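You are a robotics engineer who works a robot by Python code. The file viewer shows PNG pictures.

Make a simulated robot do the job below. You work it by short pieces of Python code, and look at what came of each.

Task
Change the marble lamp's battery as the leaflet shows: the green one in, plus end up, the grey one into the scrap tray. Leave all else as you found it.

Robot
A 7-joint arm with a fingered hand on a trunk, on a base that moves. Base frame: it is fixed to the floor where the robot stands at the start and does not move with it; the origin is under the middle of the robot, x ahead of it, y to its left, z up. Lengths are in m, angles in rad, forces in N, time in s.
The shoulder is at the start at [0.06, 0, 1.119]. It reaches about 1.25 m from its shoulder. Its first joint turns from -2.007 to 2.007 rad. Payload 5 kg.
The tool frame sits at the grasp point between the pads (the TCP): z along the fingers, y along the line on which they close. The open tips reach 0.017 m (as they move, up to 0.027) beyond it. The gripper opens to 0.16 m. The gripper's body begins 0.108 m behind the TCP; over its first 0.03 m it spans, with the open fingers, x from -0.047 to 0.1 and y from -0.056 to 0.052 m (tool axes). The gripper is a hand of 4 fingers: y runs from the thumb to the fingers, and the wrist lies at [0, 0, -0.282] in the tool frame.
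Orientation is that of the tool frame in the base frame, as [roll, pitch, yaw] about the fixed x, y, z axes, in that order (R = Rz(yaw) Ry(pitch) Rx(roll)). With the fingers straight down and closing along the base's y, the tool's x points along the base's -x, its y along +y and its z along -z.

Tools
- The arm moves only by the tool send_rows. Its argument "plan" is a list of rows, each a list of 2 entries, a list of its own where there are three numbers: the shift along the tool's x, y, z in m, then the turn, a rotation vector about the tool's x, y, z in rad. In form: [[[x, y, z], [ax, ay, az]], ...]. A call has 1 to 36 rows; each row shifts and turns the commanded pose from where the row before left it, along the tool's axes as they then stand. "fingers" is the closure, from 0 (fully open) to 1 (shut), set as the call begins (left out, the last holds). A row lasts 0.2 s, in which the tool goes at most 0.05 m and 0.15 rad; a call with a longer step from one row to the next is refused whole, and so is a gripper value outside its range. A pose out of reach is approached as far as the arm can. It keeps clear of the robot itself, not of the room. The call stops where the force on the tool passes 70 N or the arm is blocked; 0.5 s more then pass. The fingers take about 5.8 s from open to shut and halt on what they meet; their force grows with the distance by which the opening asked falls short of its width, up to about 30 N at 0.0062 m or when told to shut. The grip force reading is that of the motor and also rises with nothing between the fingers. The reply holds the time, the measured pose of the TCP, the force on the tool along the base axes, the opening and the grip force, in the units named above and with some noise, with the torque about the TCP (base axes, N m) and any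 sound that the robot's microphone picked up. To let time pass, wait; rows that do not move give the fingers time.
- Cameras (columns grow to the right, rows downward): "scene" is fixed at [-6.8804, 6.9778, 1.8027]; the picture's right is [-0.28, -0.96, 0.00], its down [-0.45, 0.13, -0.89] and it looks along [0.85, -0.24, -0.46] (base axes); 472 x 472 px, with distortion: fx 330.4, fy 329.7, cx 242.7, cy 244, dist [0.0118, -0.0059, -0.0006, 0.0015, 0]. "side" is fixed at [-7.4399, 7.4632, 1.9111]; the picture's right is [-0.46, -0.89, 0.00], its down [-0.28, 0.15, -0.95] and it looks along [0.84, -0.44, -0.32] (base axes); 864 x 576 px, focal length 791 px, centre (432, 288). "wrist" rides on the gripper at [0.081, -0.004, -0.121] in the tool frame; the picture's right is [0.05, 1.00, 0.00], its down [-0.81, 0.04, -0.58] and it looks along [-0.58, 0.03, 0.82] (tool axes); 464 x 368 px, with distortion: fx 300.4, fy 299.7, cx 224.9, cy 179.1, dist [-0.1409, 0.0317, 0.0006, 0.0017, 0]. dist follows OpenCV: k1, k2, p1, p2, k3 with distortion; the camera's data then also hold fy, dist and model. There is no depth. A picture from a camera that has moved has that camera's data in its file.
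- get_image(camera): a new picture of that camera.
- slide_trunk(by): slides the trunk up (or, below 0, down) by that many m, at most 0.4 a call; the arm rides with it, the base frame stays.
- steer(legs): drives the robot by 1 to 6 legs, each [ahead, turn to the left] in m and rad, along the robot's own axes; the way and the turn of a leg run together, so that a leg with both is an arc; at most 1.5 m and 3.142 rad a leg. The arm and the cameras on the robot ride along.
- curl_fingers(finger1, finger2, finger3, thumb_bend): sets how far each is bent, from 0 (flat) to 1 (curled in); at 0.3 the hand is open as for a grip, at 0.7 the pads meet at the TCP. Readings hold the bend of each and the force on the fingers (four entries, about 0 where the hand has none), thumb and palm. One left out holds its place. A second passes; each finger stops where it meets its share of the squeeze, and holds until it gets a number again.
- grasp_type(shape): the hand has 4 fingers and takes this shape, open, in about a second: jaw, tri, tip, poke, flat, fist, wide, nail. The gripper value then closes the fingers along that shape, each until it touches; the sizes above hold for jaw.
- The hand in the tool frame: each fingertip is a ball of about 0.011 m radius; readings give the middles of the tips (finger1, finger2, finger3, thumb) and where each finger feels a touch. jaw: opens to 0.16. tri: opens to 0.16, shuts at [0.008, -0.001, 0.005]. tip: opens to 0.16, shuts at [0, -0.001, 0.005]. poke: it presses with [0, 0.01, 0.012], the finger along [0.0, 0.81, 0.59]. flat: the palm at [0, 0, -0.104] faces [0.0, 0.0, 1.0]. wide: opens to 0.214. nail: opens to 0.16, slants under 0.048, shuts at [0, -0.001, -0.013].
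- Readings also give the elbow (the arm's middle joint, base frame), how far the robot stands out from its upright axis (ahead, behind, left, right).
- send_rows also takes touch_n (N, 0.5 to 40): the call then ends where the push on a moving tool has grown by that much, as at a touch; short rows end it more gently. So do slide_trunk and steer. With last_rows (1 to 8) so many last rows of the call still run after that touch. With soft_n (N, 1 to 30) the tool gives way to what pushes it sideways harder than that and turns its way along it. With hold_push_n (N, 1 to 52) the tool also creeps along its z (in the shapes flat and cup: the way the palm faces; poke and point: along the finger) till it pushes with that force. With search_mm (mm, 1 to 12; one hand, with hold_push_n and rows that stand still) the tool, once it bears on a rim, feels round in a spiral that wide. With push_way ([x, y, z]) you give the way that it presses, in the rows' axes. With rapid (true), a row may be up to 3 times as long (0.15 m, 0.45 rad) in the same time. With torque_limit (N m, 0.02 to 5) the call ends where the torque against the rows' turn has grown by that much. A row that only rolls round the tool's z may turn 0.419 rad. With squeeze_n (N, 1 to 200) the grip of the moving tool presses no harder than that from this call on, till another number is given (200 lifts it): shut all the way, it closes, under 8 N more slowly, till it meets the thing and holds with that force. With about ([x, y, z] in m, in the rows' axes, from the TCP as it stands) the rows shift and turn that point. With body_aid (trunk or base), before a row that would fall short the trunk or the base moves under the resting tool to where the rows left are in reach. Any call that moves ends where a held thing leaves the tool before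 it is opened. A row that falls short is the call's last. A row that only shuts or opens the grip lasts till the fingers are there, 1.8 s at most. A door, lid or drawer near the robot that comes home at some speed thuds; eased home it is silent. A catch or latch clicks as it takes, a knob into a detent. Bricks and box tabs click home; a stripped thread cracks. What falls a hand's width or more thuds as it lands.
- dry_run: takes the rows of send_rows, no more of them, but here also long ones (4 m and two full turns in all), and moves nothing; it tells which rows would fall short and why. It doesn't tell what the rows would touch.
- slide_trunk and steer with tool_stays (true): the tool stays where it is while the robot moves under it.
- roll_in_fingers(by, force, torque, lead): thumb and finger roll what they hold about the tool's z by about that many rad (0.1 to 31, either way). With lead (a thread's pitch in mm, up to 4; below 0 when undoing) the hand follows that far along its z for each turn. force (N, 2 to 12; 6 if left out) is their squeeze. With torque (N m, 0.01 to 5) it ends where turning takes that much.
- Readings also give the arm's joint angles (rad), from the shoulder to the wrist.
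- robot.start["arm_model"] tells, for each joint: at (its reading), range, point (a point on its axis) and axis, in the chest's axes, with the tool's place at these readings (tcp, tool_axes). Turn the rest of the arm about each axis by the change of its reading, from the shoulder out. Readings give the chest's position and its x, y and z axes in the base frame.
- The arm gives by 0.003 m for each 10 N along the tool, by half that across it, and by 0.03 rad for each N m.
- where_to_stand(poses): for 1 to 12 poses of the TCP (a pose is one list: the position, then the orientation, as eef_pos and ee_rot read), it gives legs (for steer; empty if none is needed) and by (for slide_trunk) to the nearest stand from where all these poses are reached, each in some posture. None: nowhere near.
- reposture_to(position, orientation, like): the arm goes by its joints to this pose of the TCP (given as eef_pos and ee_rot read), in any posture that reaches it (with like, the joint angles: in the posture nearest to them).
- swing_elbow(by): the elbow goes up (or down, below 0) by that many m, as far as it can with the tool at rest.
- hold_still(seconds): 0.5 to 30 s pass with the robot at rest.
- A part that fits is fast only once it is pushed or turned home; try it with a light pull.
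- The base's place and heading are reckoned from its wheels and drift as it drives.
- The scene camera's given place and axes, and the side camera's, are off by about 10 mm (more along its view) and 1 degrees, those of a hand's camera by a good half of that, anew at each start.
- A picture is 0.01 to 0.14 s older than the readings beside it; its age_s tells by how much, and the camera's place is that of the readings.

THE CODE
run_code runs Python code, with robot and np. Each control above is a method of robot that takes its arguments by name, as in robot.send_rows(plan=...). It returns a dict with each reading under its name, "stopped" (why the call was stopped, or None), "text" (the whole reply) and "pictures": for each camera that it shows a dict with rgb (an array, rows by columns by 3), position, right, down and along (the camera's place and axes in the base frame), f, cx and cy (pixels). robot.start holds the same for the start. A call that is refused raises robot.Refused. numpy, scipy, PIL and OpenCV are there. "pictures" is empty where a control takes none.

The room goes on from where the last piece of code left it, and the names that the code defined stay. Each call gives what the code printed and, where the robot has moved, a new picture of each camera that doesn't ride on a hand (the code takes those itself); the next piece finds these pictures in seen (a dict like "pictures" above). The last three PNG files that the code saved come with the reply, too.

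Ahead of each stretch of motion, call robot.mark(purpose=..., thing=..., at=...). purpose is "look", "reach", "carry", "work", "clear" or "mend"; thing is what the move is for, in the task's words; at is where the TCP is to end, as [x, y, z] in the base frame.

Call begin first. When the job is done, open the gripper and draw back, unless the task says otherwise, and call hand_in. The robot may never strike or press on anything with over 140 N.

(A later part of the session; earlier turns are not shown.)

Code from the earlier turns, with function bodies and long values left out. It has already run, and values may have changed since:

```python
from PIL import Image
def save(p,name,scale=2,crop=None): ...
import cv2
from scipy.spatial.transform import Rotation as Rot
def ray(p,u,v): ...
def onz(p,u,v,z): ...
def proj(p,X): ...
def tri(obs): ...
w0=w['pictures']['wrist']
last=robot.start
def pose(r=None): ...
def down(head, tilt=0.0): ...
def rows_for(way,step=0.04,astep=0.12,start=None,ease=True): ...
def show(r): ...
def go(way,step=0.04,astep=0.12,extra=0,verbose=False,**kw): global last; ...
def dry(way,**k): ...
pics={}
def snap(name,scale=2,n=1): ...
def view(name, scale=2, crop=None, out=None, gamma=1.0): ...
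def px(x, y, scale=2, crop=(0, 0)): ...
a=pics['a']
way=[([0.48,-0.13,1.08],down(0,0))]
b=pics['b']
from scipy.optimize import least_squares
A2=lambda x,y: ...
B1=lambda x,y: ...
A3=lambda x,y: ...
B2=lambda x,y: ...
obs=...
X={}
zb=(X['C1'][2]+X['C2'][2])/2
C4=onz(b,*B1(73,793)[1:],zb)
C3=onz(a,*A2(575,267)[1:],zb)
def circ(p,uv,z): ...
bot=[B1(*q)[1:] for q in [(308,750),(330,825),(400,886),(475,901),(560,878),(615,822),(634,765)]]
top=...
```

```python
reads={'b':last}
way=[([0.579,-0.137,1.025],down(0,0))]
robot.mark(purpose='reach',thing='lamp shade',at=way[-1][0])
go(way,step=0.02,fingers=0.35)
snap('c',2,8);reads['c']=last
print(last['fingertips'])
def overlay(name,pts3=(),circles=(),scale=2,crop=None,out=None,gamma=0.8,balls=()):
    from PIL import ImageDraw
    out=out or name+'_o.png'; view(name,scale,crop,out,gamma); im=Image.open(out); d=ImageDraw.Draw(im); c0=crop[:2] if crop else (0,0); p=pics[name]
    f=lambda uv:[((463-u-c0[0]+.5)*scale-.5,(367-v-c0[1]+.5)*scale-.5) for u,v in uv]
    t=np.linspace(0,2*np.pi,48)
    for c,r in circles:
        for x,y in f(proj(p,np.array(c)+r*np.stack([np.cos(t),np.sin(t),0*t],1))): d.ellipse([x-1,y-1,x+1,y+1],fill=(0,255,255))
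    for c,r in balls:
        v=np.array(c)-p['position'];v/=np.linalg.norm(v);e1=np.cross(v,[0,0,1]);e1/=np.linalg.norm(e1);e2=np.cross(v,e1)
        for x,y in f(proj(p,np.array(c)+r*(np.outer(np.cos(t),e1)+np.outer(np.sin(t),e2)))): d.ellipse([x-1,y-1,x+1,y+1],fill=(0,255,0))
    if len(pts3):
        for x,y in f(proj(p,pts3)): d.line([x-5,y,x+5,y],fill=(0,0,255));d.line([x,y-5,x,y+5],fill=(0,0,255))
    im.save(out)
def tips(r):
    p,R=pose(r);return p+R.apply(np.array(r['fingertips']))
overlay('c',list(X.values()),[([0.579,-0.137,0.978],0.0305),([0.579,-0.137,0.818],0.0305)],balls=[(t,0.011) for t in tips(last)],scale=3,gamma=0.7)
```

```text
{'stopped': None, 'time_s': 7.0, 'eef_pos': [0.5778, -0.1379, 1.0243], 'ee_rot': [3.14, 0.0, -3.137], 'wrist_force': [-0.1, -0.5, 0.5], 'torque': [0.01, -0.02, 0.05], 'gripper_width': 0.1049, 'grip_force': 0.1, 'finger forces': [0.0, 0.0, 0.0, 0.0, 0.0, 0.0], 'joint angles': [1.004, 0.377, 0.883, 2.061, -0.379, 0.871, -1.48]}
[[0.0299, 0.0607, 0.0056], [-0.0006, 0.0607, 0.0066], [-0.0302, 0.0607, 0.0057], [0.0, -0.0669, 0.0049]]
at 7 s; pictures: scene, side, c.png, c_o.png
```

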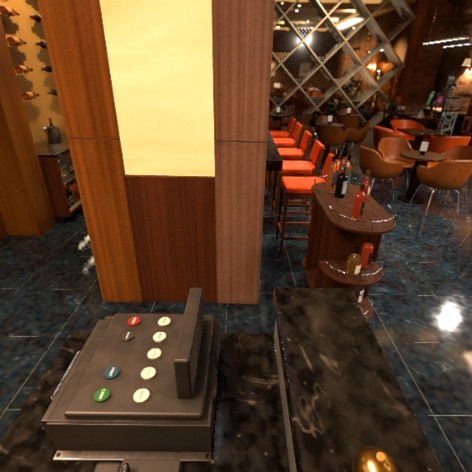

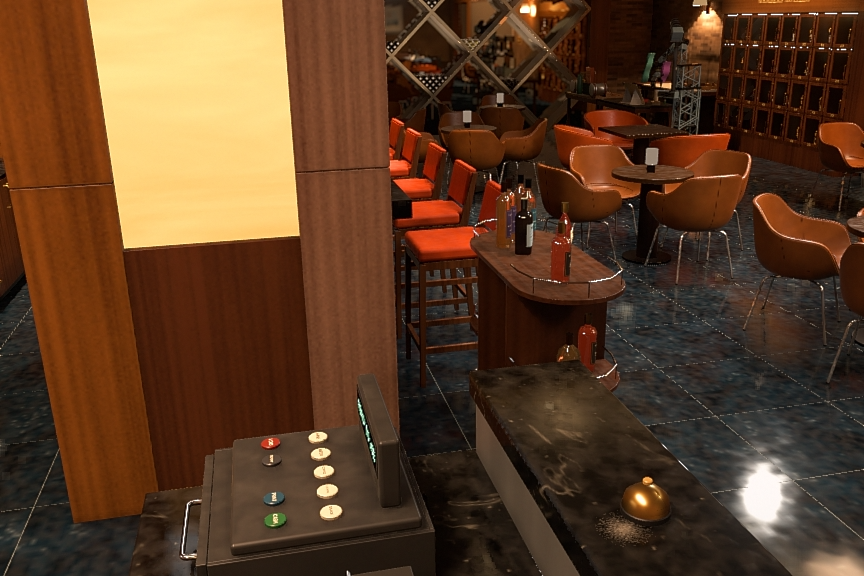

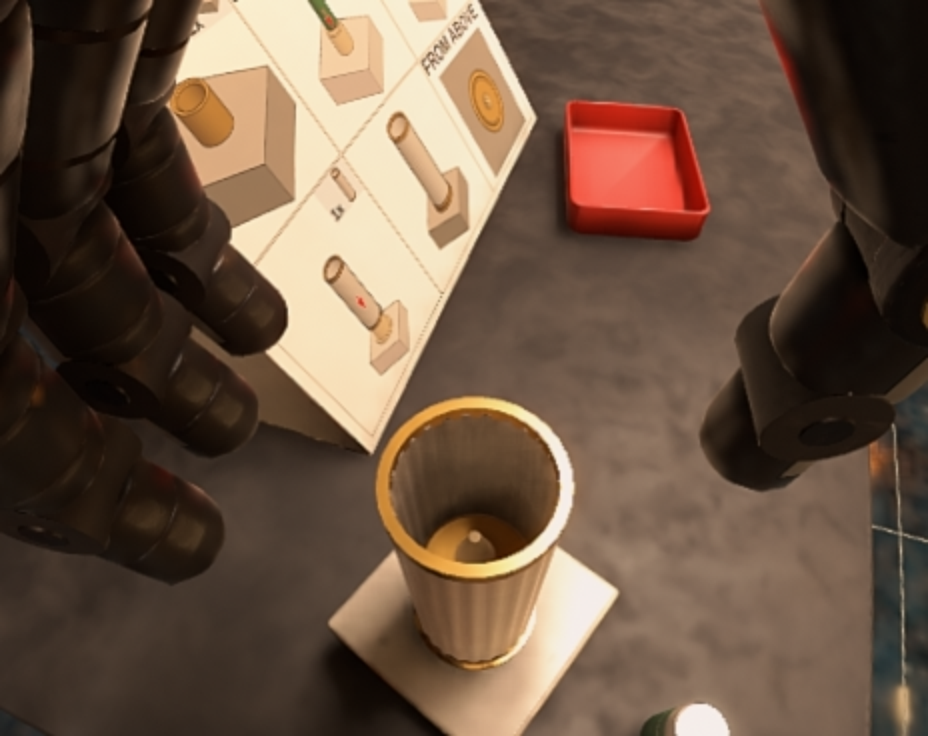

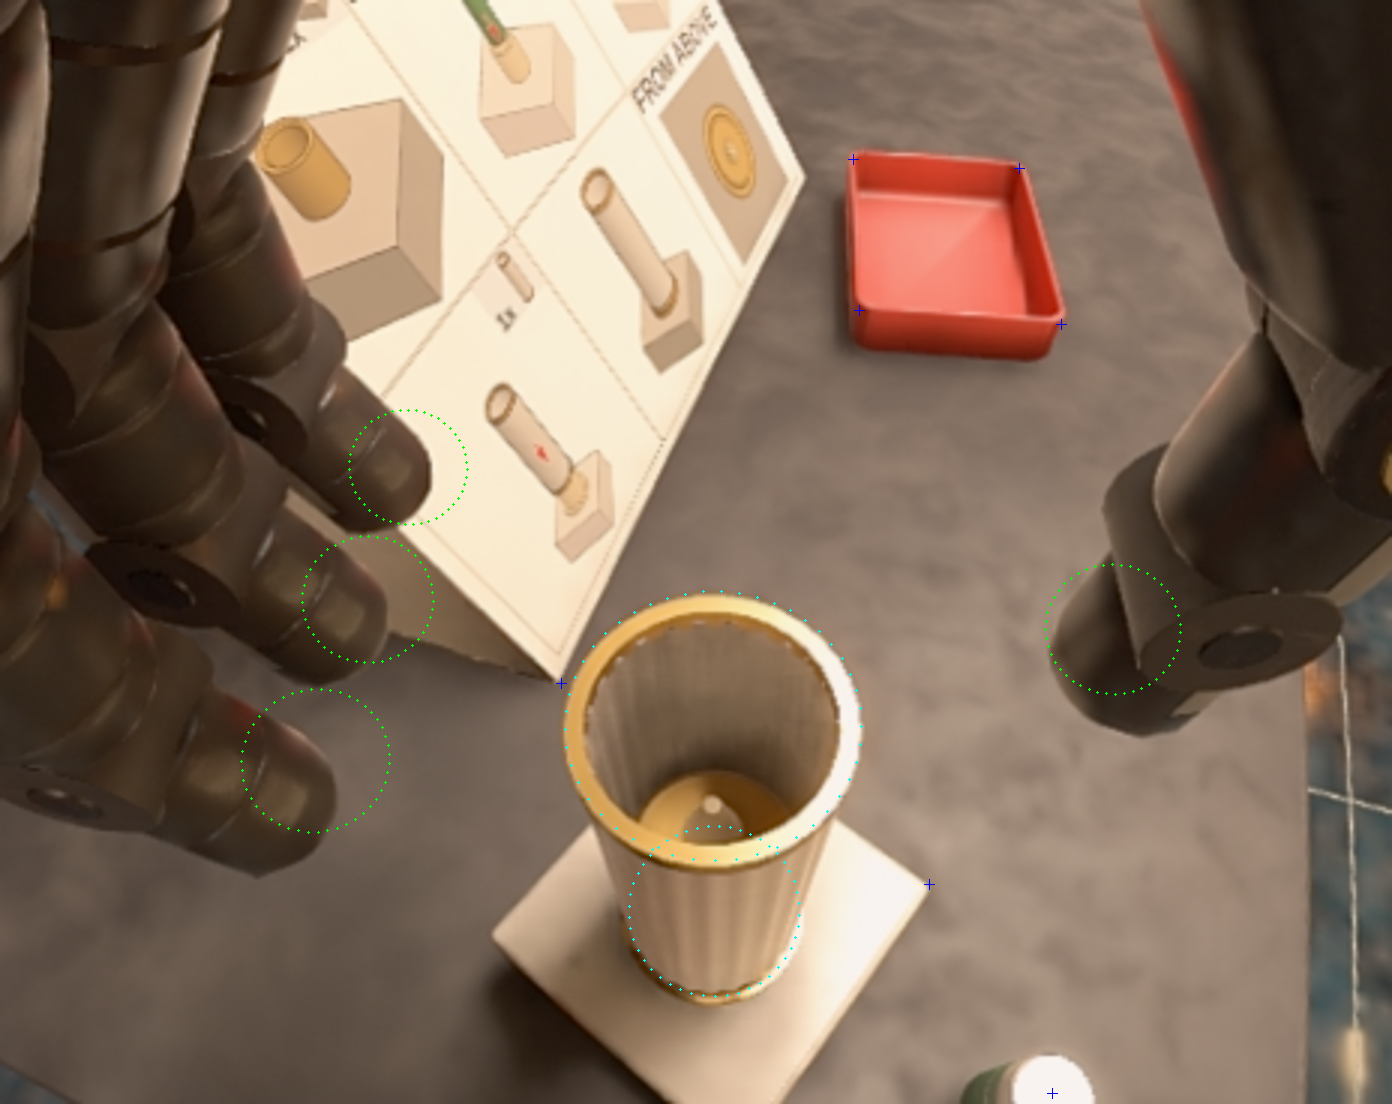

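```python
for i in range(3):
    q=robot.get_image(camera='wrist')['pictures']['wrist'];print(q['position'],q['along'])
pics['w0']=w0;reads['w0']=robot.start
for n in ('w0','b','c'):
    p,R=pose(reads[n]);q=pics[n];print(n,R.inv().apply(q['position']-p),R.inv().apply(q['right']),R.inv().apply(q['along']))
def rect(p,o,ex,ey,nx,ny,res):
    gx,gy=np.meshgrid(np.arange(nx),np.arange(ny))
    P=np.array(o)+res*(gx.reshape(-1,1)*np.array(ex)+gy.reshape(-1,1)*np.array(ey))
    uv=proj(p,P).reshape(ny,nx,2).astype(np.float32)
    return cv2.remap(np.asarray(p['rgb'],np.float32),uv[...,0],uv[...,1],cv2.INTER_CUBIC),uv
ims=[rect(pics[n],[0.35,0.2,0.78],[1,0,0],[0,-1,0],500,400,0.002)[0] for n in 'abc']
Image.fromarray(np.clip(np.hstack(ims),0,255).astype(np.uint8)).save('r.png')
c=pics['c']
L=[tri([(a,*px(252,370)),(b,*px(406,381)),(c,*px(372,453))]),tri([(a,*px(329,236)),(b,*px(385,143)),(c,*px(342,154))]),tri([(a,*px(490,261)),(b,*px(496,103)),(c,*px(487,100))])]
print(L)
o=L[0][0];n_=np.cross(L[2][0]-o,L[1][0]-o);n_/=np.linalg.norm(n_);ex=np.cross([0,0,1],n_);ex/=np.linalg.norm(ex);ey=np.cross(ex,n_);print(n_,ex,ey)
leafpl=(o-0.02*ex-0.33*ey,ex,ey)
ims=[rect(pics[n],*leafpl,500,350,0.001)[0] for n in 'abc']
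Image.fromarray(np.clip(np.hstack(ims),0,255).astype(np.uint8)).save('r2.png')
```

```text
[ 0.4982 -0.142   1.1467] [ 0.575   0.0327 -0.8175]
[ 0.4982 -0.142   1.1467] [ 0.575   0.0327 -0.8175]
[ 0.4982 -0.142   1.1467] [ 0.575   0.0327 -0.8175]
w0 [ 0.0799 -0.0035 -0.1218] [0.0513 0.9987 0.0007] [-0.5767  0.0291  0.8165]
b [ 0.08   -0.0031 -0.1218] [0.0532 0.9986 0.0025] [-0.5785  0.0288  0.8152]
c [ 0.0796 -0.0035 -0.1224] [0.0511 0.9987 0.0007] [-0.5751  0.0288  0.8175]
[(array([ 0.6837, -0.061 ,  0.7844]), [0.004761198874785635, 0.0032550155781568483, 0.0015913999358177957]), (array([ 0.8309, -0.0359,  0.916 ]), [0.004033302551135055, 0.0017658494646260205, 0.002267692666497434]), (array([ 1.028 , -0.1229,  0.8446]), [0.004009272656746687, 0.0012350408112285318, 0.002776241827361396])]
[-0.2317 -0.8744  0.4263] [ 0.9666 -0.2562  0.    ] [-0.1092 -0.4121 -0.9046]
at 7 s; pictures: r.png, r2.png
```

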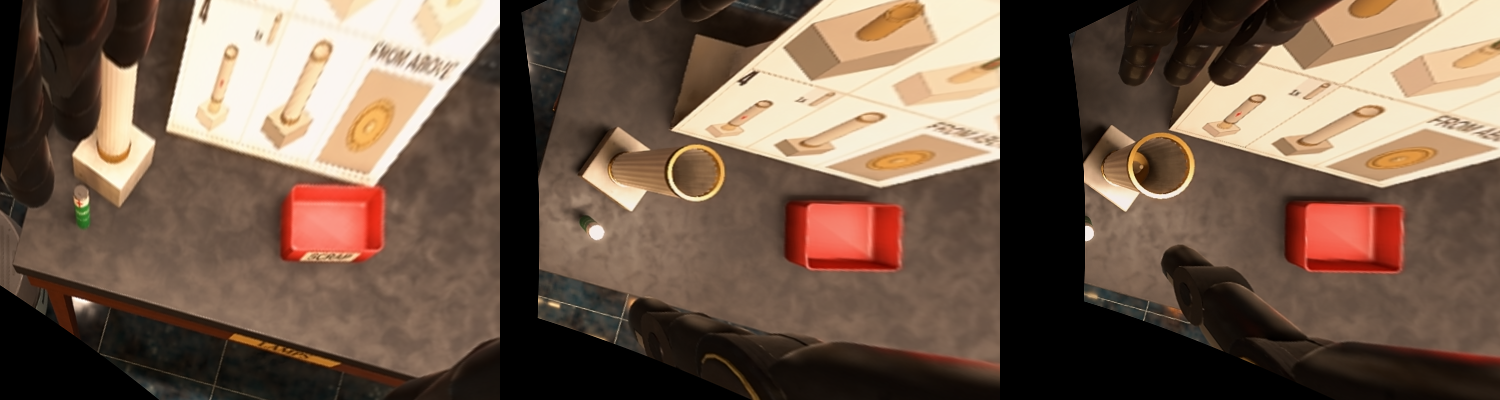

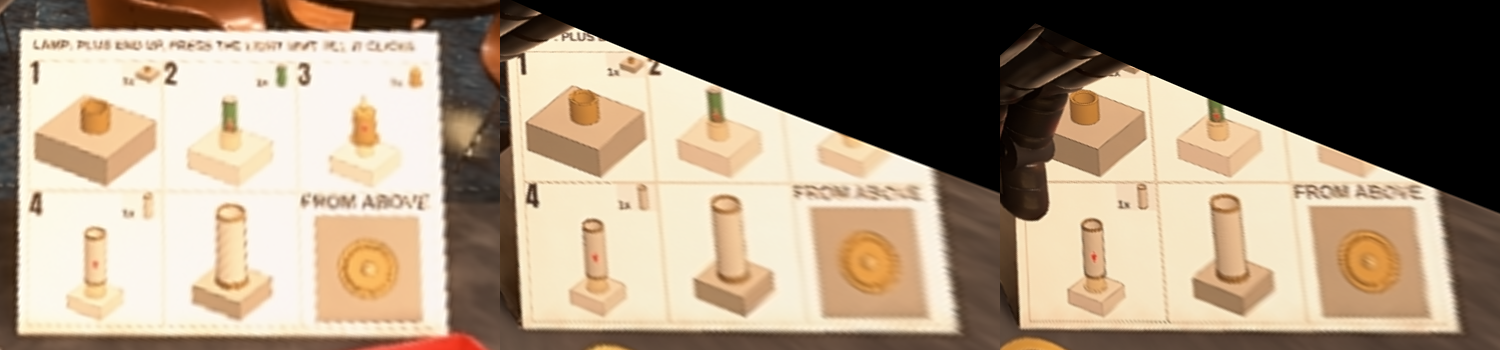

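```python
def gray(im,s1=0.8,s2=6):
    g=im.mean(2).astype(np.float32); g=np.log(np.maximum(g,1)+10)
    return cv2.GaussianBlur(g,(0,0),s1)-cv2.GaussianBlur(g,(0,0),s2)
def tablemask(im):
    r,g,b_=[im[...,i] for i in range(3)]
    return (g>55)&(g<150)&(r/np.maximum(g,1)<1.36)&(r/np.maximum(g,1)>1.1)&(g/np.maximum(b_,1)<1.25)
def matchplane(ref,others,o,ex,ey,nx,ny,res,h=20,sr=14,stride=30,thr=0.75,maskf=None,s1=1.0,P=None):
    P=P or pics
    R={n:rect(P[n],o,ex,ey,nx,ny,res) for n in [ref]+others}
    G={n:gray(R[n][0],s1) for n in R}
    M={n:((R[n][1][...,0]>2)&(R[n][1][...,0]<461)&(R[n][1][...,1]>2)&(R[n][1][...,1]<365)&(maskf(R[n][0]) if maskf else True)) for n in R}
    out=[]
    for y in range(h+sr,ny-h-sr,stride):
        for x in range(h+sr,nx-h-sr,stride):
            if M[ref][y-h-3:y+h+4,x-h-3:x+h+4].mean()<0.995: continue
            T=G[ref][y-h:y+h+1,x-h:x+h+1]
            gy,gx=np.gradient(T);ev=np.linalg.eigvalsh([[np.sum(gx*gx),np.sum(gx*gy)],[np.sum(gx*gy),np.sum(gy*gy)]])
            if ev[0]<0.2*ev[1]: continue
            W=lambda xx,yy:np.array(o)+res*(xx*np.array(ex)+yy*np.array(ey))
            tr=[(ref,*proj(P[ref],W(x,y))[0])]
            for n in others:
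                S=cv2.matchTemplate(G[n][y-h-sr:y+h+sr+1,x-h-sr:x+h+sr+1],T,cv2.TM_CCOEFF_NORMED)
                j,i=np.unravel_index(S.argmax(),S.shape)
                if S[j,i]<thr or min(i,j)==0 or max(i,j)==2*sr: continue
                xx,yy=x+i-sr,y+j-sr
                if M[n][yy-h:yy+h+1,xx-h:xx+h+1].mean()<0.995: continue
                dx=.5*(S[j,i-1]-S[j,i+1])/(S[j,i-1]-2*S[j,i]+S[j,i+1]);dy=.5*(S[j-1,i]-S[j+1,i])/(S[j-1,i]-2*S[j,i]+S[j+1,i])
                tr.append((n,*proj(P[n],W(xx+dx,yy+dy))[0]))
            if len(tr)>1: out.append(tr)
    return out
TT=matchplane('b',['a','c','w0'],[0.35,0.2,0.78],[1,0,0],[0,-1,0],500,400,0.002,h=14,sr=10,stride=18,thr=0.7,maskf=tablemask)
TT+=matchplane('w0',['a'],[0.35,0.2,0.78],[1,0,0],[0,-1,0],500,400,0.002,h=12,sr=10,stride=14,thr=0.7,maskf=tablemask)
LL=matchplane('b',['a','c'],leafpl[0]+0.01*leafpl[1]+0.04*leafpl[2],leafpl[1],leafpl[2],430,300,0.001,h=18,sr=16,stride=26,thr=0.8,s1=1.6,maskf=lambda im:cv2.GaussianBlur(im.mean(2),(0,0),5)>95)
print(len(TT),len(LL),{n:sum(any(o[0]==n for o in t) for t in TT+LL) for n in pics})
Rtc=np.array([[0.0515,0.9987,0.001],[-0.815,0.0415,-0.5775],[-0.5767,0.029,0.8165]]).T
Rtc=Rot.from_matrix(Rtc);ttc=np.array([0.0799,-0.0035,-0.122])
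def camR(p): return Rot.from_matrix(np.stack([p['right'],p['down'],p['along']],1))
def toolpose(p):
    Rt=camR(p)*Rtc.inv();return p['position']-Rt.apply(ttc),Rt
def corr(p,e,d=np.zeros(6)):
    t,Rt=toolpose(p);t=t+d[:3];Rt=Rot.from_rotvec(d[3:])*Rt
    q=dict(p);q['position']=t+Rt.apply(ttc+e[:3]);M=(Rt*Rot.from_rotvec(e[3:6])*Rtc).as_matrix()
    q['right'],q['down'],q['along']=M.T;return q
def und(u,v):
    p=pics['a'];r=ray(p,u,v)[1];r=np.linalg.solve(np.stack([p['right'],p['down'],p['along']],1),r);return r/np.linalg.norm(r)
def BA(TT,LL,sp=0.0004,sr=0.0012,extra=None,nx=0,x0=()):
    tr=TT+LL;names=sorted({o[0] for t in tr for o in t})
    ti=np.array([i for i,t in enumerate(tr) for o in t]);vi=np.array([names.index(o[0]) for t in tr for o in t]);D=np.array([und(*o[1:]) for t in tr for o in t])
    def f(x,ret=False):
        Q=[corr(pics[n],x[:6],x[7+6*i:13+6*i]) for i,n in enumerate(names)]
        O=np.array([q['position'] for q in Q])[vi];Ms=np.array([np.stack([q['right'],q['down'],q['along']],1) for q in Q])[vi]
        r=np.einsum('nij,nj->ni',Ms,D);M=np.eye(3)-r[:,:,None]*r[:,None,:];wt=np.ones(len(r))
        for it in range(2):
            A=np.zeros((len(tr),3,3));B=np.zeros((len(tr),3));np.add.at(A,ti,M*wt[:,None,None]);np.add.at(B,ti,np.einsum('nij,nj->ni',M,O)*wt[:,None])
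            A[:len(TT),2,2]+=1e5;B[:len(TT),2]+=1e5*x[6]
            Xs=np.linalg.solve(A,B[...,None])[...,0];wt=1/np.sum((Xs[ti]-O)**2,1)
        C=np.einsum('nji,nj->ni',Ms,Xs[ti]-O);res=(C[:,:2]/C[:,2:]-D[:,:2]/D[:,2:])*300
        if ret: return res,dict(zip(names,Q))
        rr=res.ravel()/0.3;rr=np.sign(rr)*np.sqrt(2*np.log1p(rr**2/2))
        out=[rr,x[:3]/0.004,x[3:6]/0.008,(x[7:7+6*len(names)].reshape(-1,6)/([sp]*3+[sr]*3)).ravel()]
        if extra: out.append(extra(x,dict(zip(names,Q))))
        return np.concatenate(out)
    x=np.r_[np.zeros(7+6*len(names)),x0];x[6]=0.78
    r=least_squares(f,x,x_scale=0.001,diff_step=None);res,Q=f(r.x,True)
    sd=np.sqrt(np.diag(np.linalg.inv(r.jac.T@r.jac)))
    print('e',r.x[:7],'sd',sd[:7],'med px',np.median(np.abs(res)));print(names,r.x[7:7+6*len(names)].reshape(-1,6))
    if len(x0): print('extra',r.x[-len(x0):],sd[-len(x0):])
    return r.x,Q
xb,Q=BA(TT,LL+[obs[k] for k in ('C1','C2','bat','leaf')])
```

```text
112 57 {'a': 161, 'b': 123, 'c': 97, 'w0': 65}
e [-0.0122 -0.003   0.0005  0.0057  0.0012  0.0005  0.7886] sd [0.0012 0.0015 0.0039 0.0011 0.0009 0.0018 0.0039] med px 0.05875974545118956
['a', 'b', 'c', 'w0'] [[-0.      0.0001  0.0003  0.0017 -0.0005  0.0009]
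 [-0.0007  0.0005  0.0003 -0.0021 -0.     -0.0003]
 [ 0.0006 -0.0008 -0.0007  0.0019  0.0014 -0.0001]
 [ 0.0002  0.0002  0.     -0.0008  0.0003 -0.0004]]
at 7 s; pictures: none, as the robot has not moved
```

```python
e=xb[:6].copy();e[2]=0.007
for n in 'bc':
    pics[n+'k']=corr(pics[n],e)
    t,Rt=toolpose(pics[n])
    ft=np.array(reads[n]['fingertips']);ft[:3,1:]=ft[:3,1:].mean(0);ft[:,0]=[0.03,0,-0.03,0]
    overlay(n+'k',balls=[(q,0.011) for q in t+Rt.apply(ft)],scale=3,gamma=0.55,crop=(0,110,464,320))
```

```text
at 7 s; pictures: bk_o.png, ck_o.png
```

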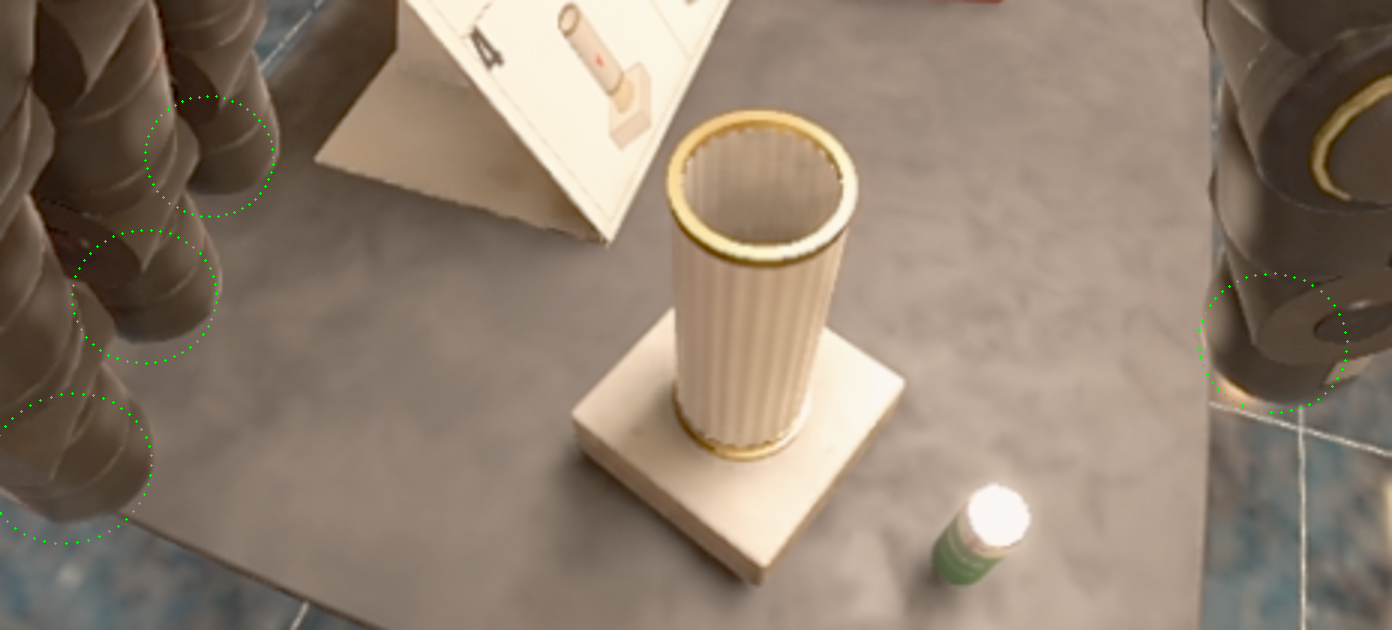

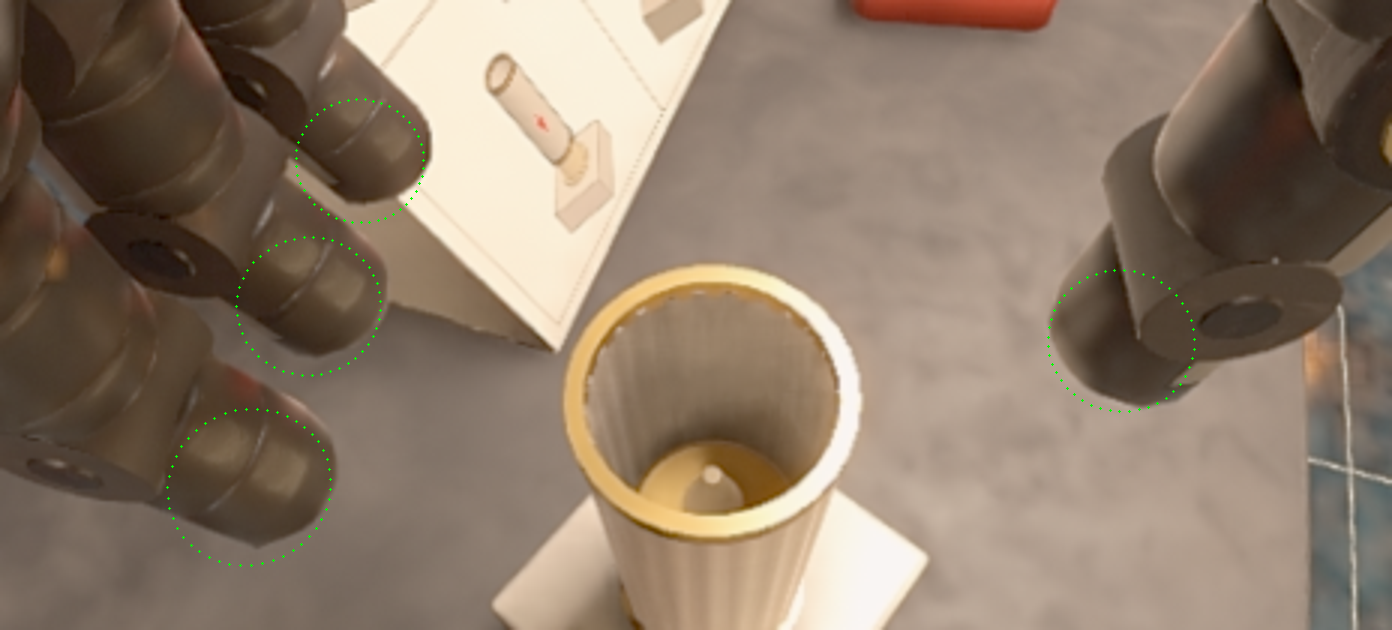

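```python
tipobs=[]
for n,d in dict(c={2:[(432,150),(420,183),(390,200),(412,103)],1:[(386,285),(378,320),(350,345),(360,238)],0:[(336,465),(325,505),(295,532),(300,405)],3:[(1051,325),(1065,365),(1100,393),(1140,405),(1066,280)]},
              b={2:[(279,140),(262,180),(225,193)],1:[(220,275),(200,322),(155,342)],0:[(152,450),(128,503),(70,521)],3:[(1206,330),(1222,375),(1275,404)]}).items():
    ft=np.array(reads[n]['fingertips']);ft[:3,1:]=ft[:3,1:].mean(0);ft[:,0]=[0.03,0,-0.03,0]
    for k,l in d.items():
        for xy in l: tipobs.append((ft[k],und(*px(*xy,3,(0,110))),k==3))
def extra(x,Q):
    o=ttc+x[:3];R=Rot.from_rotvec(x[3:6])*Rtc
    return np.r_[[(np.linalg.norm(np.cross(c_-o,R.apply(d)))-(x[-1] if th else x[-2]))/0.0015 for c_,d,th in tipobs],(x[-2:]-0.011)/0.001]
xb,Q=BA(TT,LL+[obs[k] for k in ('C1','C2','bat','leaf')],extra=extra,x0=[0.011,0.011])
e=xb[:6].copy();ZT=xb[6]
for k,o in obs.items():
    X[k],er=tri([(Q[n],u,v) for n,u,v in o]);print(k,X[k],np.round(er,4))
zb=(X['C1'][2]+X['C2'][2])/2
C4=onz(Q['b'],*B1(73,793)[1:],zb);print('centre',(C4+X['C2'])/2)
print('bot',circ(Q['b'],bot,zb))
topc=[px(*q,3,(0,110)) for q in [(564,400),(590,322),(650,277),(712,264),(780,279),(838,325),(862,400),(838,472),(780,520),(715,534),(650,520),(590,472)]]
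for z in (0.965,0.97,0.975,0.98): print(z,circ(Q['b'],top,z),circ(Q['c'],topc,z))
```

```text
e [-0.0103 -0.0016  0.0088  0.0054  0.0014 -0.0001  0.7798] sd [0.0006 0.0008 0.0011 0.001  0.0009 0.0015 0.0011] med px 0.05835986867269785
['a', 'b', 'c', 'w0'] [[-0.0001  0.0002  0.0004  0.0022 -0.0004  0.0011]
 [-0.0007  0.0006  0.0004 -0.0021  0.     -0.0003]
 [ 0.0006 -0.0008 -0.0007  0.0019  0.0015 -0.    ]
 [ 0.0002  0.     -0.     -0.0012  0.0004 -0.0008]]
extra [0.0104 0.0118] [0.0006 0.0007]
C1 [ 0.5095 -0.1528  0.8192] [0.0003 0.0003]
C2 [ 0.5989 -0.2163  0.8166] [0.0001 0.0001]
C1b [ 0.5101 -0.1533  0.7823] [0.0002 0.0002]
bat [ 0.5279 -0.2452  0.8426] [0. 0.]
leaf [ 0.6904 -0.0658  0.7821] [0.0007 0.0007]
t1 [ 0.9198 -0.2034  0.8125] [0. 0.]
t2 [ 0.9151 -0.3192  0.8148] [0.0007 0.0007]
t3 [ 1.0792 -0.321   0.8169] [0.0002 0.0002]
t4 [ 1.0825 -0.2071  0.8138] [0.0005 0.0005]
centre [ 0.5857 -0.1408  0.8173]
bot (array([ 0.5871, -0.1407,  0.0316]), np.float64(0.00012108755745036759))
0.965 (array([ 0.5938, -0.141 ,  0.0306]), np.float64(0.00038723455456832635)) (array([ 0.5906, -0.1401,  0.031 ]), np.float64(0.0001500832127222561))
0.97 (array([ 0.5897, -0.1408,  0.03  ]), np.float64(0.00037866764398666294)) (array([ 0.5882, -0.1402,  0.0301]), np.float64(0.00014572656414784668))
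0.975 (array([ 0.5857, -0.1405,  0.0293]), np.float64(0.00037010073340500654)) (array([ 0.5858, -0.1404,  0.0292]), np.float64(0.00014136991557345602))
0.98 (array([ 0.5817, -0.1403,  0.0286]), np.float64(0.00036153382282334563)) (array([ 0.5835, -0.1405,  0.0283]), np.float64(0.0001370132669990499))
at 7 s; pictures: none, as the robot has not moved
```

```python
LX=np.array([0.586,-0.1405])
D0=down(0,0)
def snapk(name,n=6,scale=2):
    snap(name,scale,n);reads[name]=last;pics[name+'k']=corr(pics[name],e);return pics[name+'k']
robot.mark(purpose='reach',thing='lamp shade',at=[*LX,0.935])
go([([*LX,0.995],D0),([*LX,0.935],D0)],step=0.016,fingers=0.48)
snapk('d')
go([],extra=1,fingers=1.0,squeeze_n=9,verbose=True)
snapk('e')
```

```text
{'stopped': None, 'time_s': 8.6, 'eef_pos': [0.5853, -0.14, 0.9356], 'ee_rot': [3.14, 0.0, 3.137], 'wrist_force': [-0.6, -0.3, 0.1], 'torque': [0.01, 0.01, 0.02], 'gripper_width': 0.0823, 'grip_force': 0.1, 'finger forces': [0.1, 0.1, 0.1, 0.0, 0.1, 0.0], 'joint angles': [0.881, 0.511, 0.752, 2.101, -0.527, 0.723, -1.351]}
time_s: 11.9
eef_pos: [0.5851, -0.14, 0.9357]
ee_rot: [3.14, 0.0, 3.137]
wrist_force: [-0.9, -0.2, 0.5]
mean force: [-0.01, 0.12, 0.02]
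torque: [-0.03, 0.01, 0.0]
gripper_width: 0.043
grip_force: 9.2
shape: jaw
bend: [0.63, 0.57, 0.66, 0.57]
finger forces: [2.5, 2.4, 2.3, 0.0, 7.5, 0.0]
fingertips: [[0.0302, 0.0249, 0.0058], [0.0003, 0.0374, 0.0066], [-0.0302, 0.0185, 0.0054], [0.0002, -0.0391, 0.0032]]
touch: [[0.0253, 0.0179, 0.0066], [-0.0012, 0.0287, 0.0061], [-0.0235, 0.014, 0.0061], [0.0023, -0.0283, 0.0039]]
joint angles: [0.881, 0.511, 0.752, 2.101, -0.527, 0.723, -1.351]
elbow: [0.2566, -0.1909, 1.5398]
joints allow a turn about the tool's z of: [5.76, -2.094]
trunk travel left (down, up): [-0.474, 0.516]
robot x, y, heading: [-0.0048, 0.0009, -0.004]
stands out: [0.648, 0.31, 0.35, 0.35]
chest position: [0.0006, 0.0002, 1.1185]
chest axes: [[1.0, 0.0, -0.0001], [0.0, 1.0, 0.0], [0.0001, 0.0, 1.0]]
at 12 s; pictures: scene, side, d.png, e.png
```

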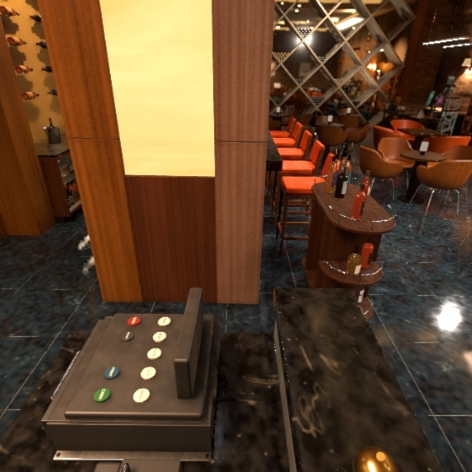

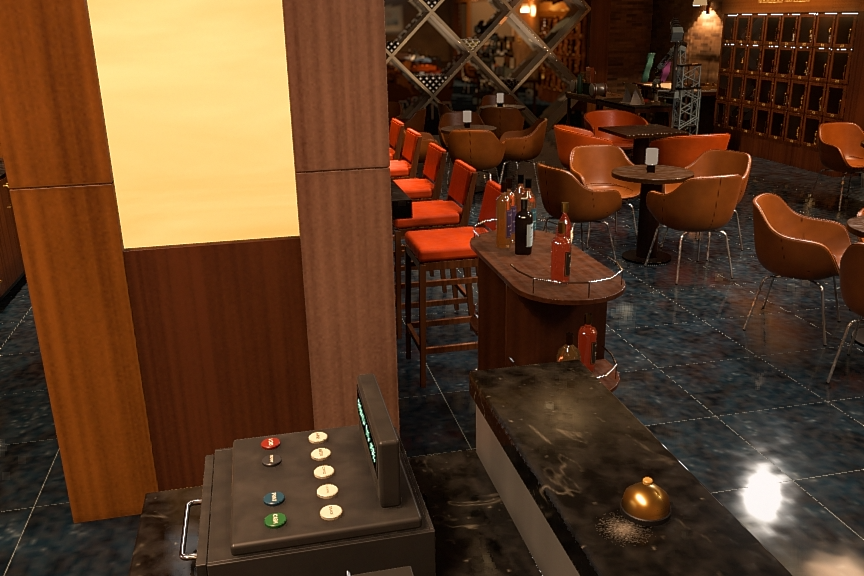

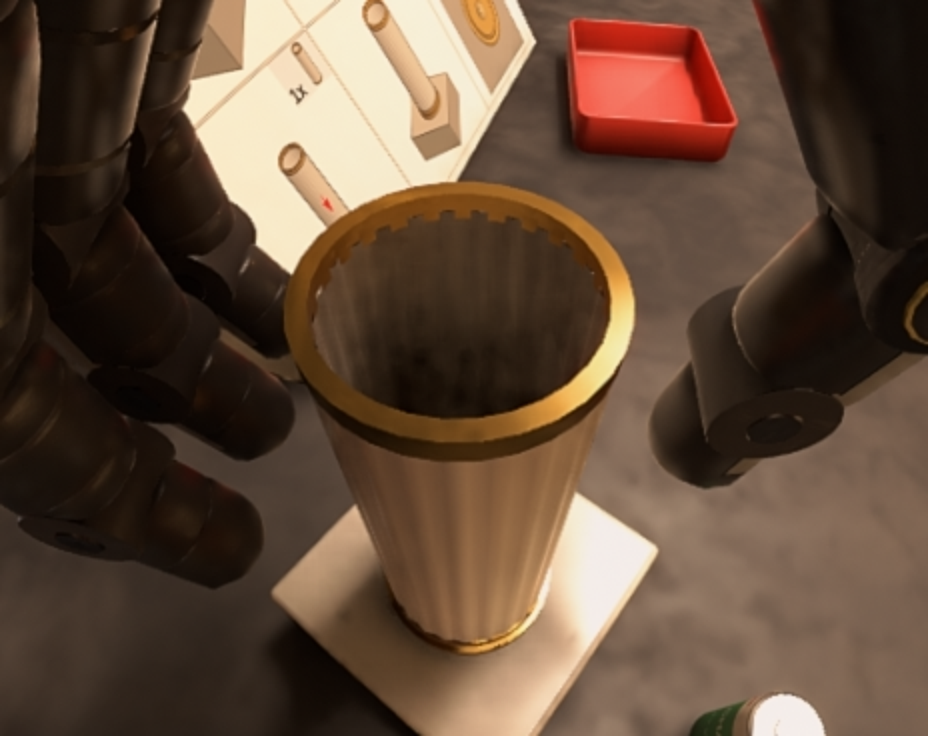

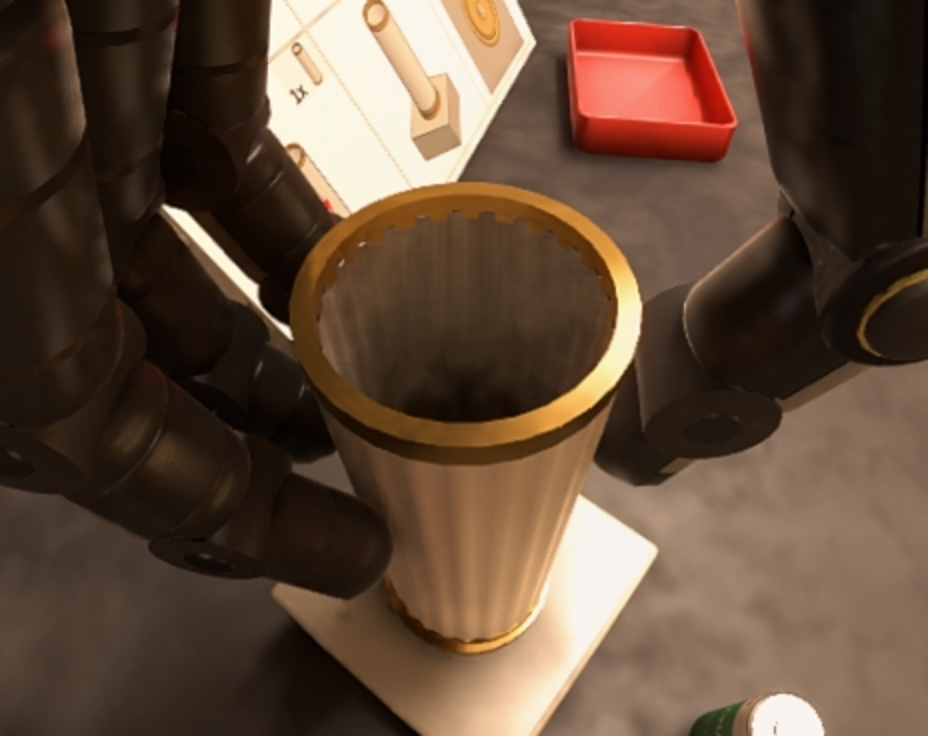

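```python
def onaxis(p,u,v,xy):
    o,r=ray(p,u,v);t=np.dot(np.array(xy)-o[:2],r[:2])/np.dot(r[:2],r[:2]);return o+t*r
print('bulb tip',onaxis(Q['c'],*px(474,536),LX))
from scipy.ndimage import map_coordinates,gaussian_filter
def edgefit(p,c,r,ang=(0,360),w=0.0015,sign=0,fixr=False,n=90,it=3,chan=None):
    im=np.asarray(p['rgb'],float); g=im.mean(2) if chan is None else im@np.array(chan,float)
    c=np.array(c,float);t=np.radians(np.concatenate([np.linspace(*a_,n) for a_ in np.atleast_2d(ang)]));U=np.stack([np.cos(t),np.sin(t),0*t],1)
    for i in range(it):
        ss=np.linspace(-w,w,41);P=c+(r+ss)[None,:,None]*U[:,None,:];uv=proj(p,P.reshape(-1,3))
        v=map_coordinates(g,[uv[:,1],uv[:,0]],order=3,mode='nearest').reshape(len(t),-1);d=np.gradient(v,axis=1)
        d=np.abs(d) if sign==0 else sign*d
        k=d.argmax(1);st=d.max(1);ok=(k>0)&(k<40)&(st>0.25*np.median(st));E=P[np.arange(len(t)),k][ok,:2]
        s_=least_squares(lambda x:np.linalg.norm(E-x[:2],axis=1)-(r if fixr else x[2]),[*c[:2],r],loss='soft_l1',f_scale=0.0002,x_scale=0.001)
        c[:2]=s_.x[:2];r=r if fixr else s_.x[2]
    return c,round(float(r),5),round(float(np.median(np.abs(s_.fun))),5),int(ok.sum())
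pics['ck']=corr(pics['c'],e);pics['bk']=corr(pics['b'],e)
for z in (0.972,0.975,0.978):
    print(z,[edgefit(pics[n+'k'],[*LX,z],0.0293,w=0.002) for n in 'bcde'])
print([toolpose(pics[n])[0] for n in 'cde'])
SH=pose()
robot.mark(purpose='carry',thing='lamp shade',at=[*SH[0][:2],0.955])
last=robot.send_rows(plan=[[[0,0,-0.005],[0,0,0]]]*4,touch_n=6);show(last)
snapk('f');
```

```text
bulb tip [ 0.586  -0.1399  0.9252]
0.972 [(array([ 0.5861, -0.1405,  0.972 ]), 0.02759, 0.00043, 83), (array([ 0.5867, -0.1393,  0.972 ]), 0.02995, 0.0001, 90), (array([ 0.5862, -0.1396,  0.972 ]), 0.02974, 0.00084, 82), (array([ 0.5865, -0.1405,  0.972 ]), 0.02917, 0.00048, 84)]
0.975 [(array([ 0.5862, -0.1407,  0.975 ]), 0.02919, 0.0001, 90), (array([ 0.5852, -0.1394,  0.975 ]), 0.0294, 0.0001, 90), (array([ 0.5866, -0.1398,  0.975 ]), 0.02961, 8e-05, 88), (array([ 0.5861, -0.141 ,  0.975 ]), 0.02985, 0.0001, 90)]
0.978 [(array([ 0.5837, -0.1406,  0.978 ]), 0.02878, 9e-05, 90), (array([ 0.5838, -0.1395,  0.978 ]), 0.02886, 9e-05, 90), (array([ 0.5838, -0.14  ,  0.978 ]), 0.02841, 2e-05, 89), (array([ 0.5832, -0.1412,  0.978 ]), 0.02865, 8e-05, 90)]
[array([ 0.5778, -0.138 ,  1.0245]), array([ 0.5858, -0.1407,  0.9362]), array([ 0.5855, -0.1408,  0.9363])]
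{'stopped': None, 'time_s': 13.1, 'eef_pos': [0.5861, -0.1397, 0.9564], 'ee_rot': [3.14, 0.002, 3.137], 'wrist_force': [-1.4, -0.9, -1.0], 'torque': [0.0, 0.02, 0.0], 'gripper_width': 0.042, 'grip_force': 9.4, 'finger forces': [4.5, 2.9, 3.8, 0.1, 7.4, 0.1], 'joint angles': [0.92, 0.489, 0.798, 2.091, -0.508, 0.759, -1.367]}
at 13 s; pictures: scene, side, f.png
```

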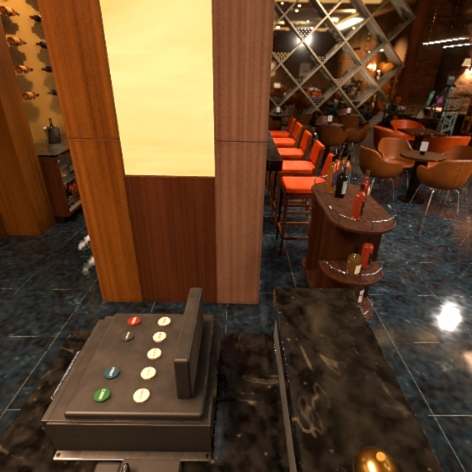

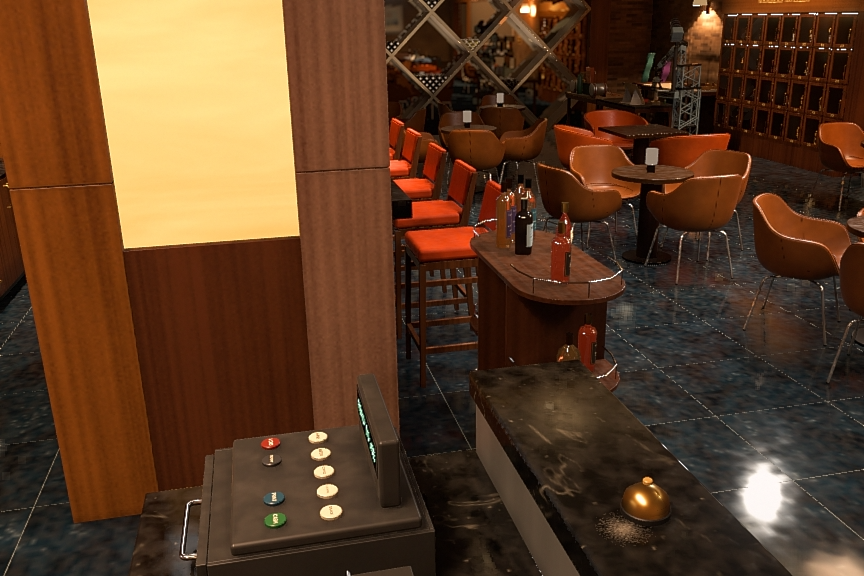

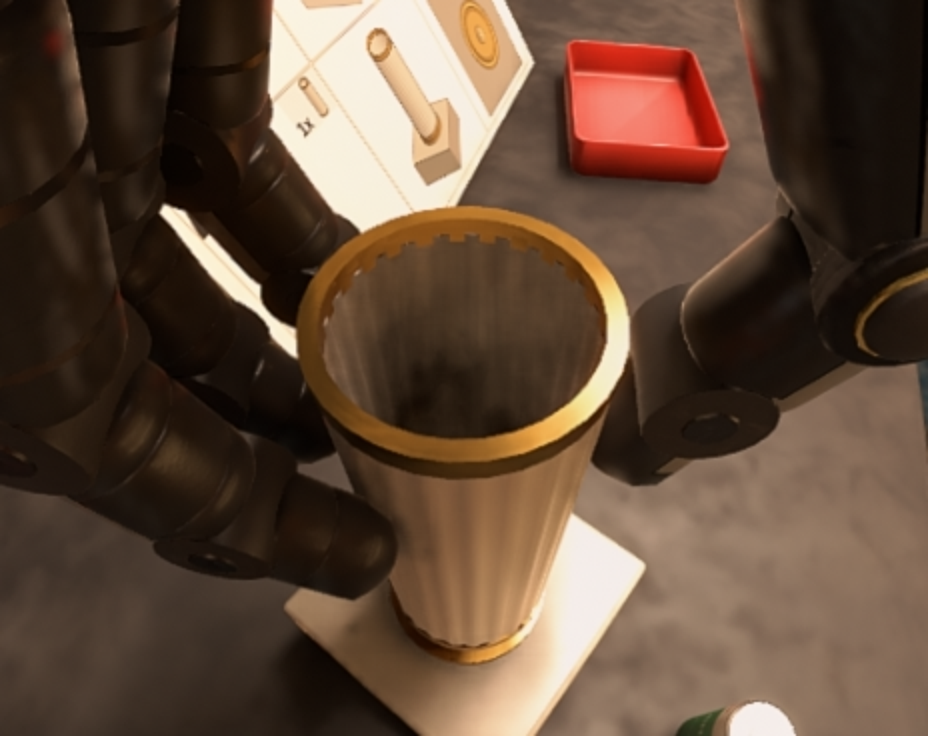

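```python
print(last['text'])
for z in (0.988,0.990,0.992,0.994):
    print(z,edgefit(pics['fk'],[*LX,z],0.0293,w=0.002))
overlay('fk',circles=[([*LX,0.990],0.0293),([*LX,0.832],0.031),([*LX,0.818],0.031)],scale=5,crop=(130,90,330,350))
overlay('ek',circles=[([*LX,0.976],0.0293),([*LX,0.818],0.031)],scale=5,crop=(130,90,330,350))
```

```text
time_s: 13.1
eef_pos: [0.5861, -0.1397, 0.9564]
ee_rot: [3.14, 0.002, 3.137]
wrist_force: [-1.4, -0.9, -1.0]
torque: [0.0, 0.02, 0.0]
gripper_width: 0.042
grip_force: 9.4
shape: jaw
bend: [0.64, 0.57, 0.66, 0.57]
finger forces: [4.5, 2.9, 3.8, 0.1, 7.4, 0.1]
fingertips: [[0.0299, 0.0235, 0.0066], [0.0003, 0.0374, 0.0066], [-0.0302, 0.0185, 0.0054], [-0.0004, -0.0372, 0.0037]]
touch: [[0.0232, 0.0177, 0.0062], [-0.0008, 0.0271, 0.0058], [-0.0231, 0.0146, 0.0059], [-0.0001, -0.0279, 0.0041]]
joint angles: [0.92, 0.489, 0.798, 2.091, -0.508, 0.759, -1.367]
elbow: [0.2434, -0.1901, 1.5455]
joints allow a turn about the tool's z of: [5.76, -2.094]
trunk travel left (down, up): [-0.474, 0.516]
robot x, y, heading: [-0.0048, 0.0009, -0.004]
stands out: [0.647, 0.31, 0.35, 0.35]
chest position: [0.0007, 0.0002, 1.1193]
chest axes: [[1.0, 0.0, -0.0001], [0.0, 1.0, 0.0], [0.0001, 0.0, 1.0]]
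0.988 (array([ 0.5872, -0.1402,  0.988 ]), 0.02987, 9e-05, 89)
0.99 (array([ 0.5855, -0.1403,  0.99  ]), 0.02913, 0.0001, 89)
0.992 (array([ 0.5837, -0.1404,  0.992 ]), 0.0284, 9e-05, 90)
0.994 (array([ 0.582 , -0.1406,  0.994 ]), 0.02767, 6e-05, 90)
at 13 s; pictures: fk_o.png, ek_o.png
```

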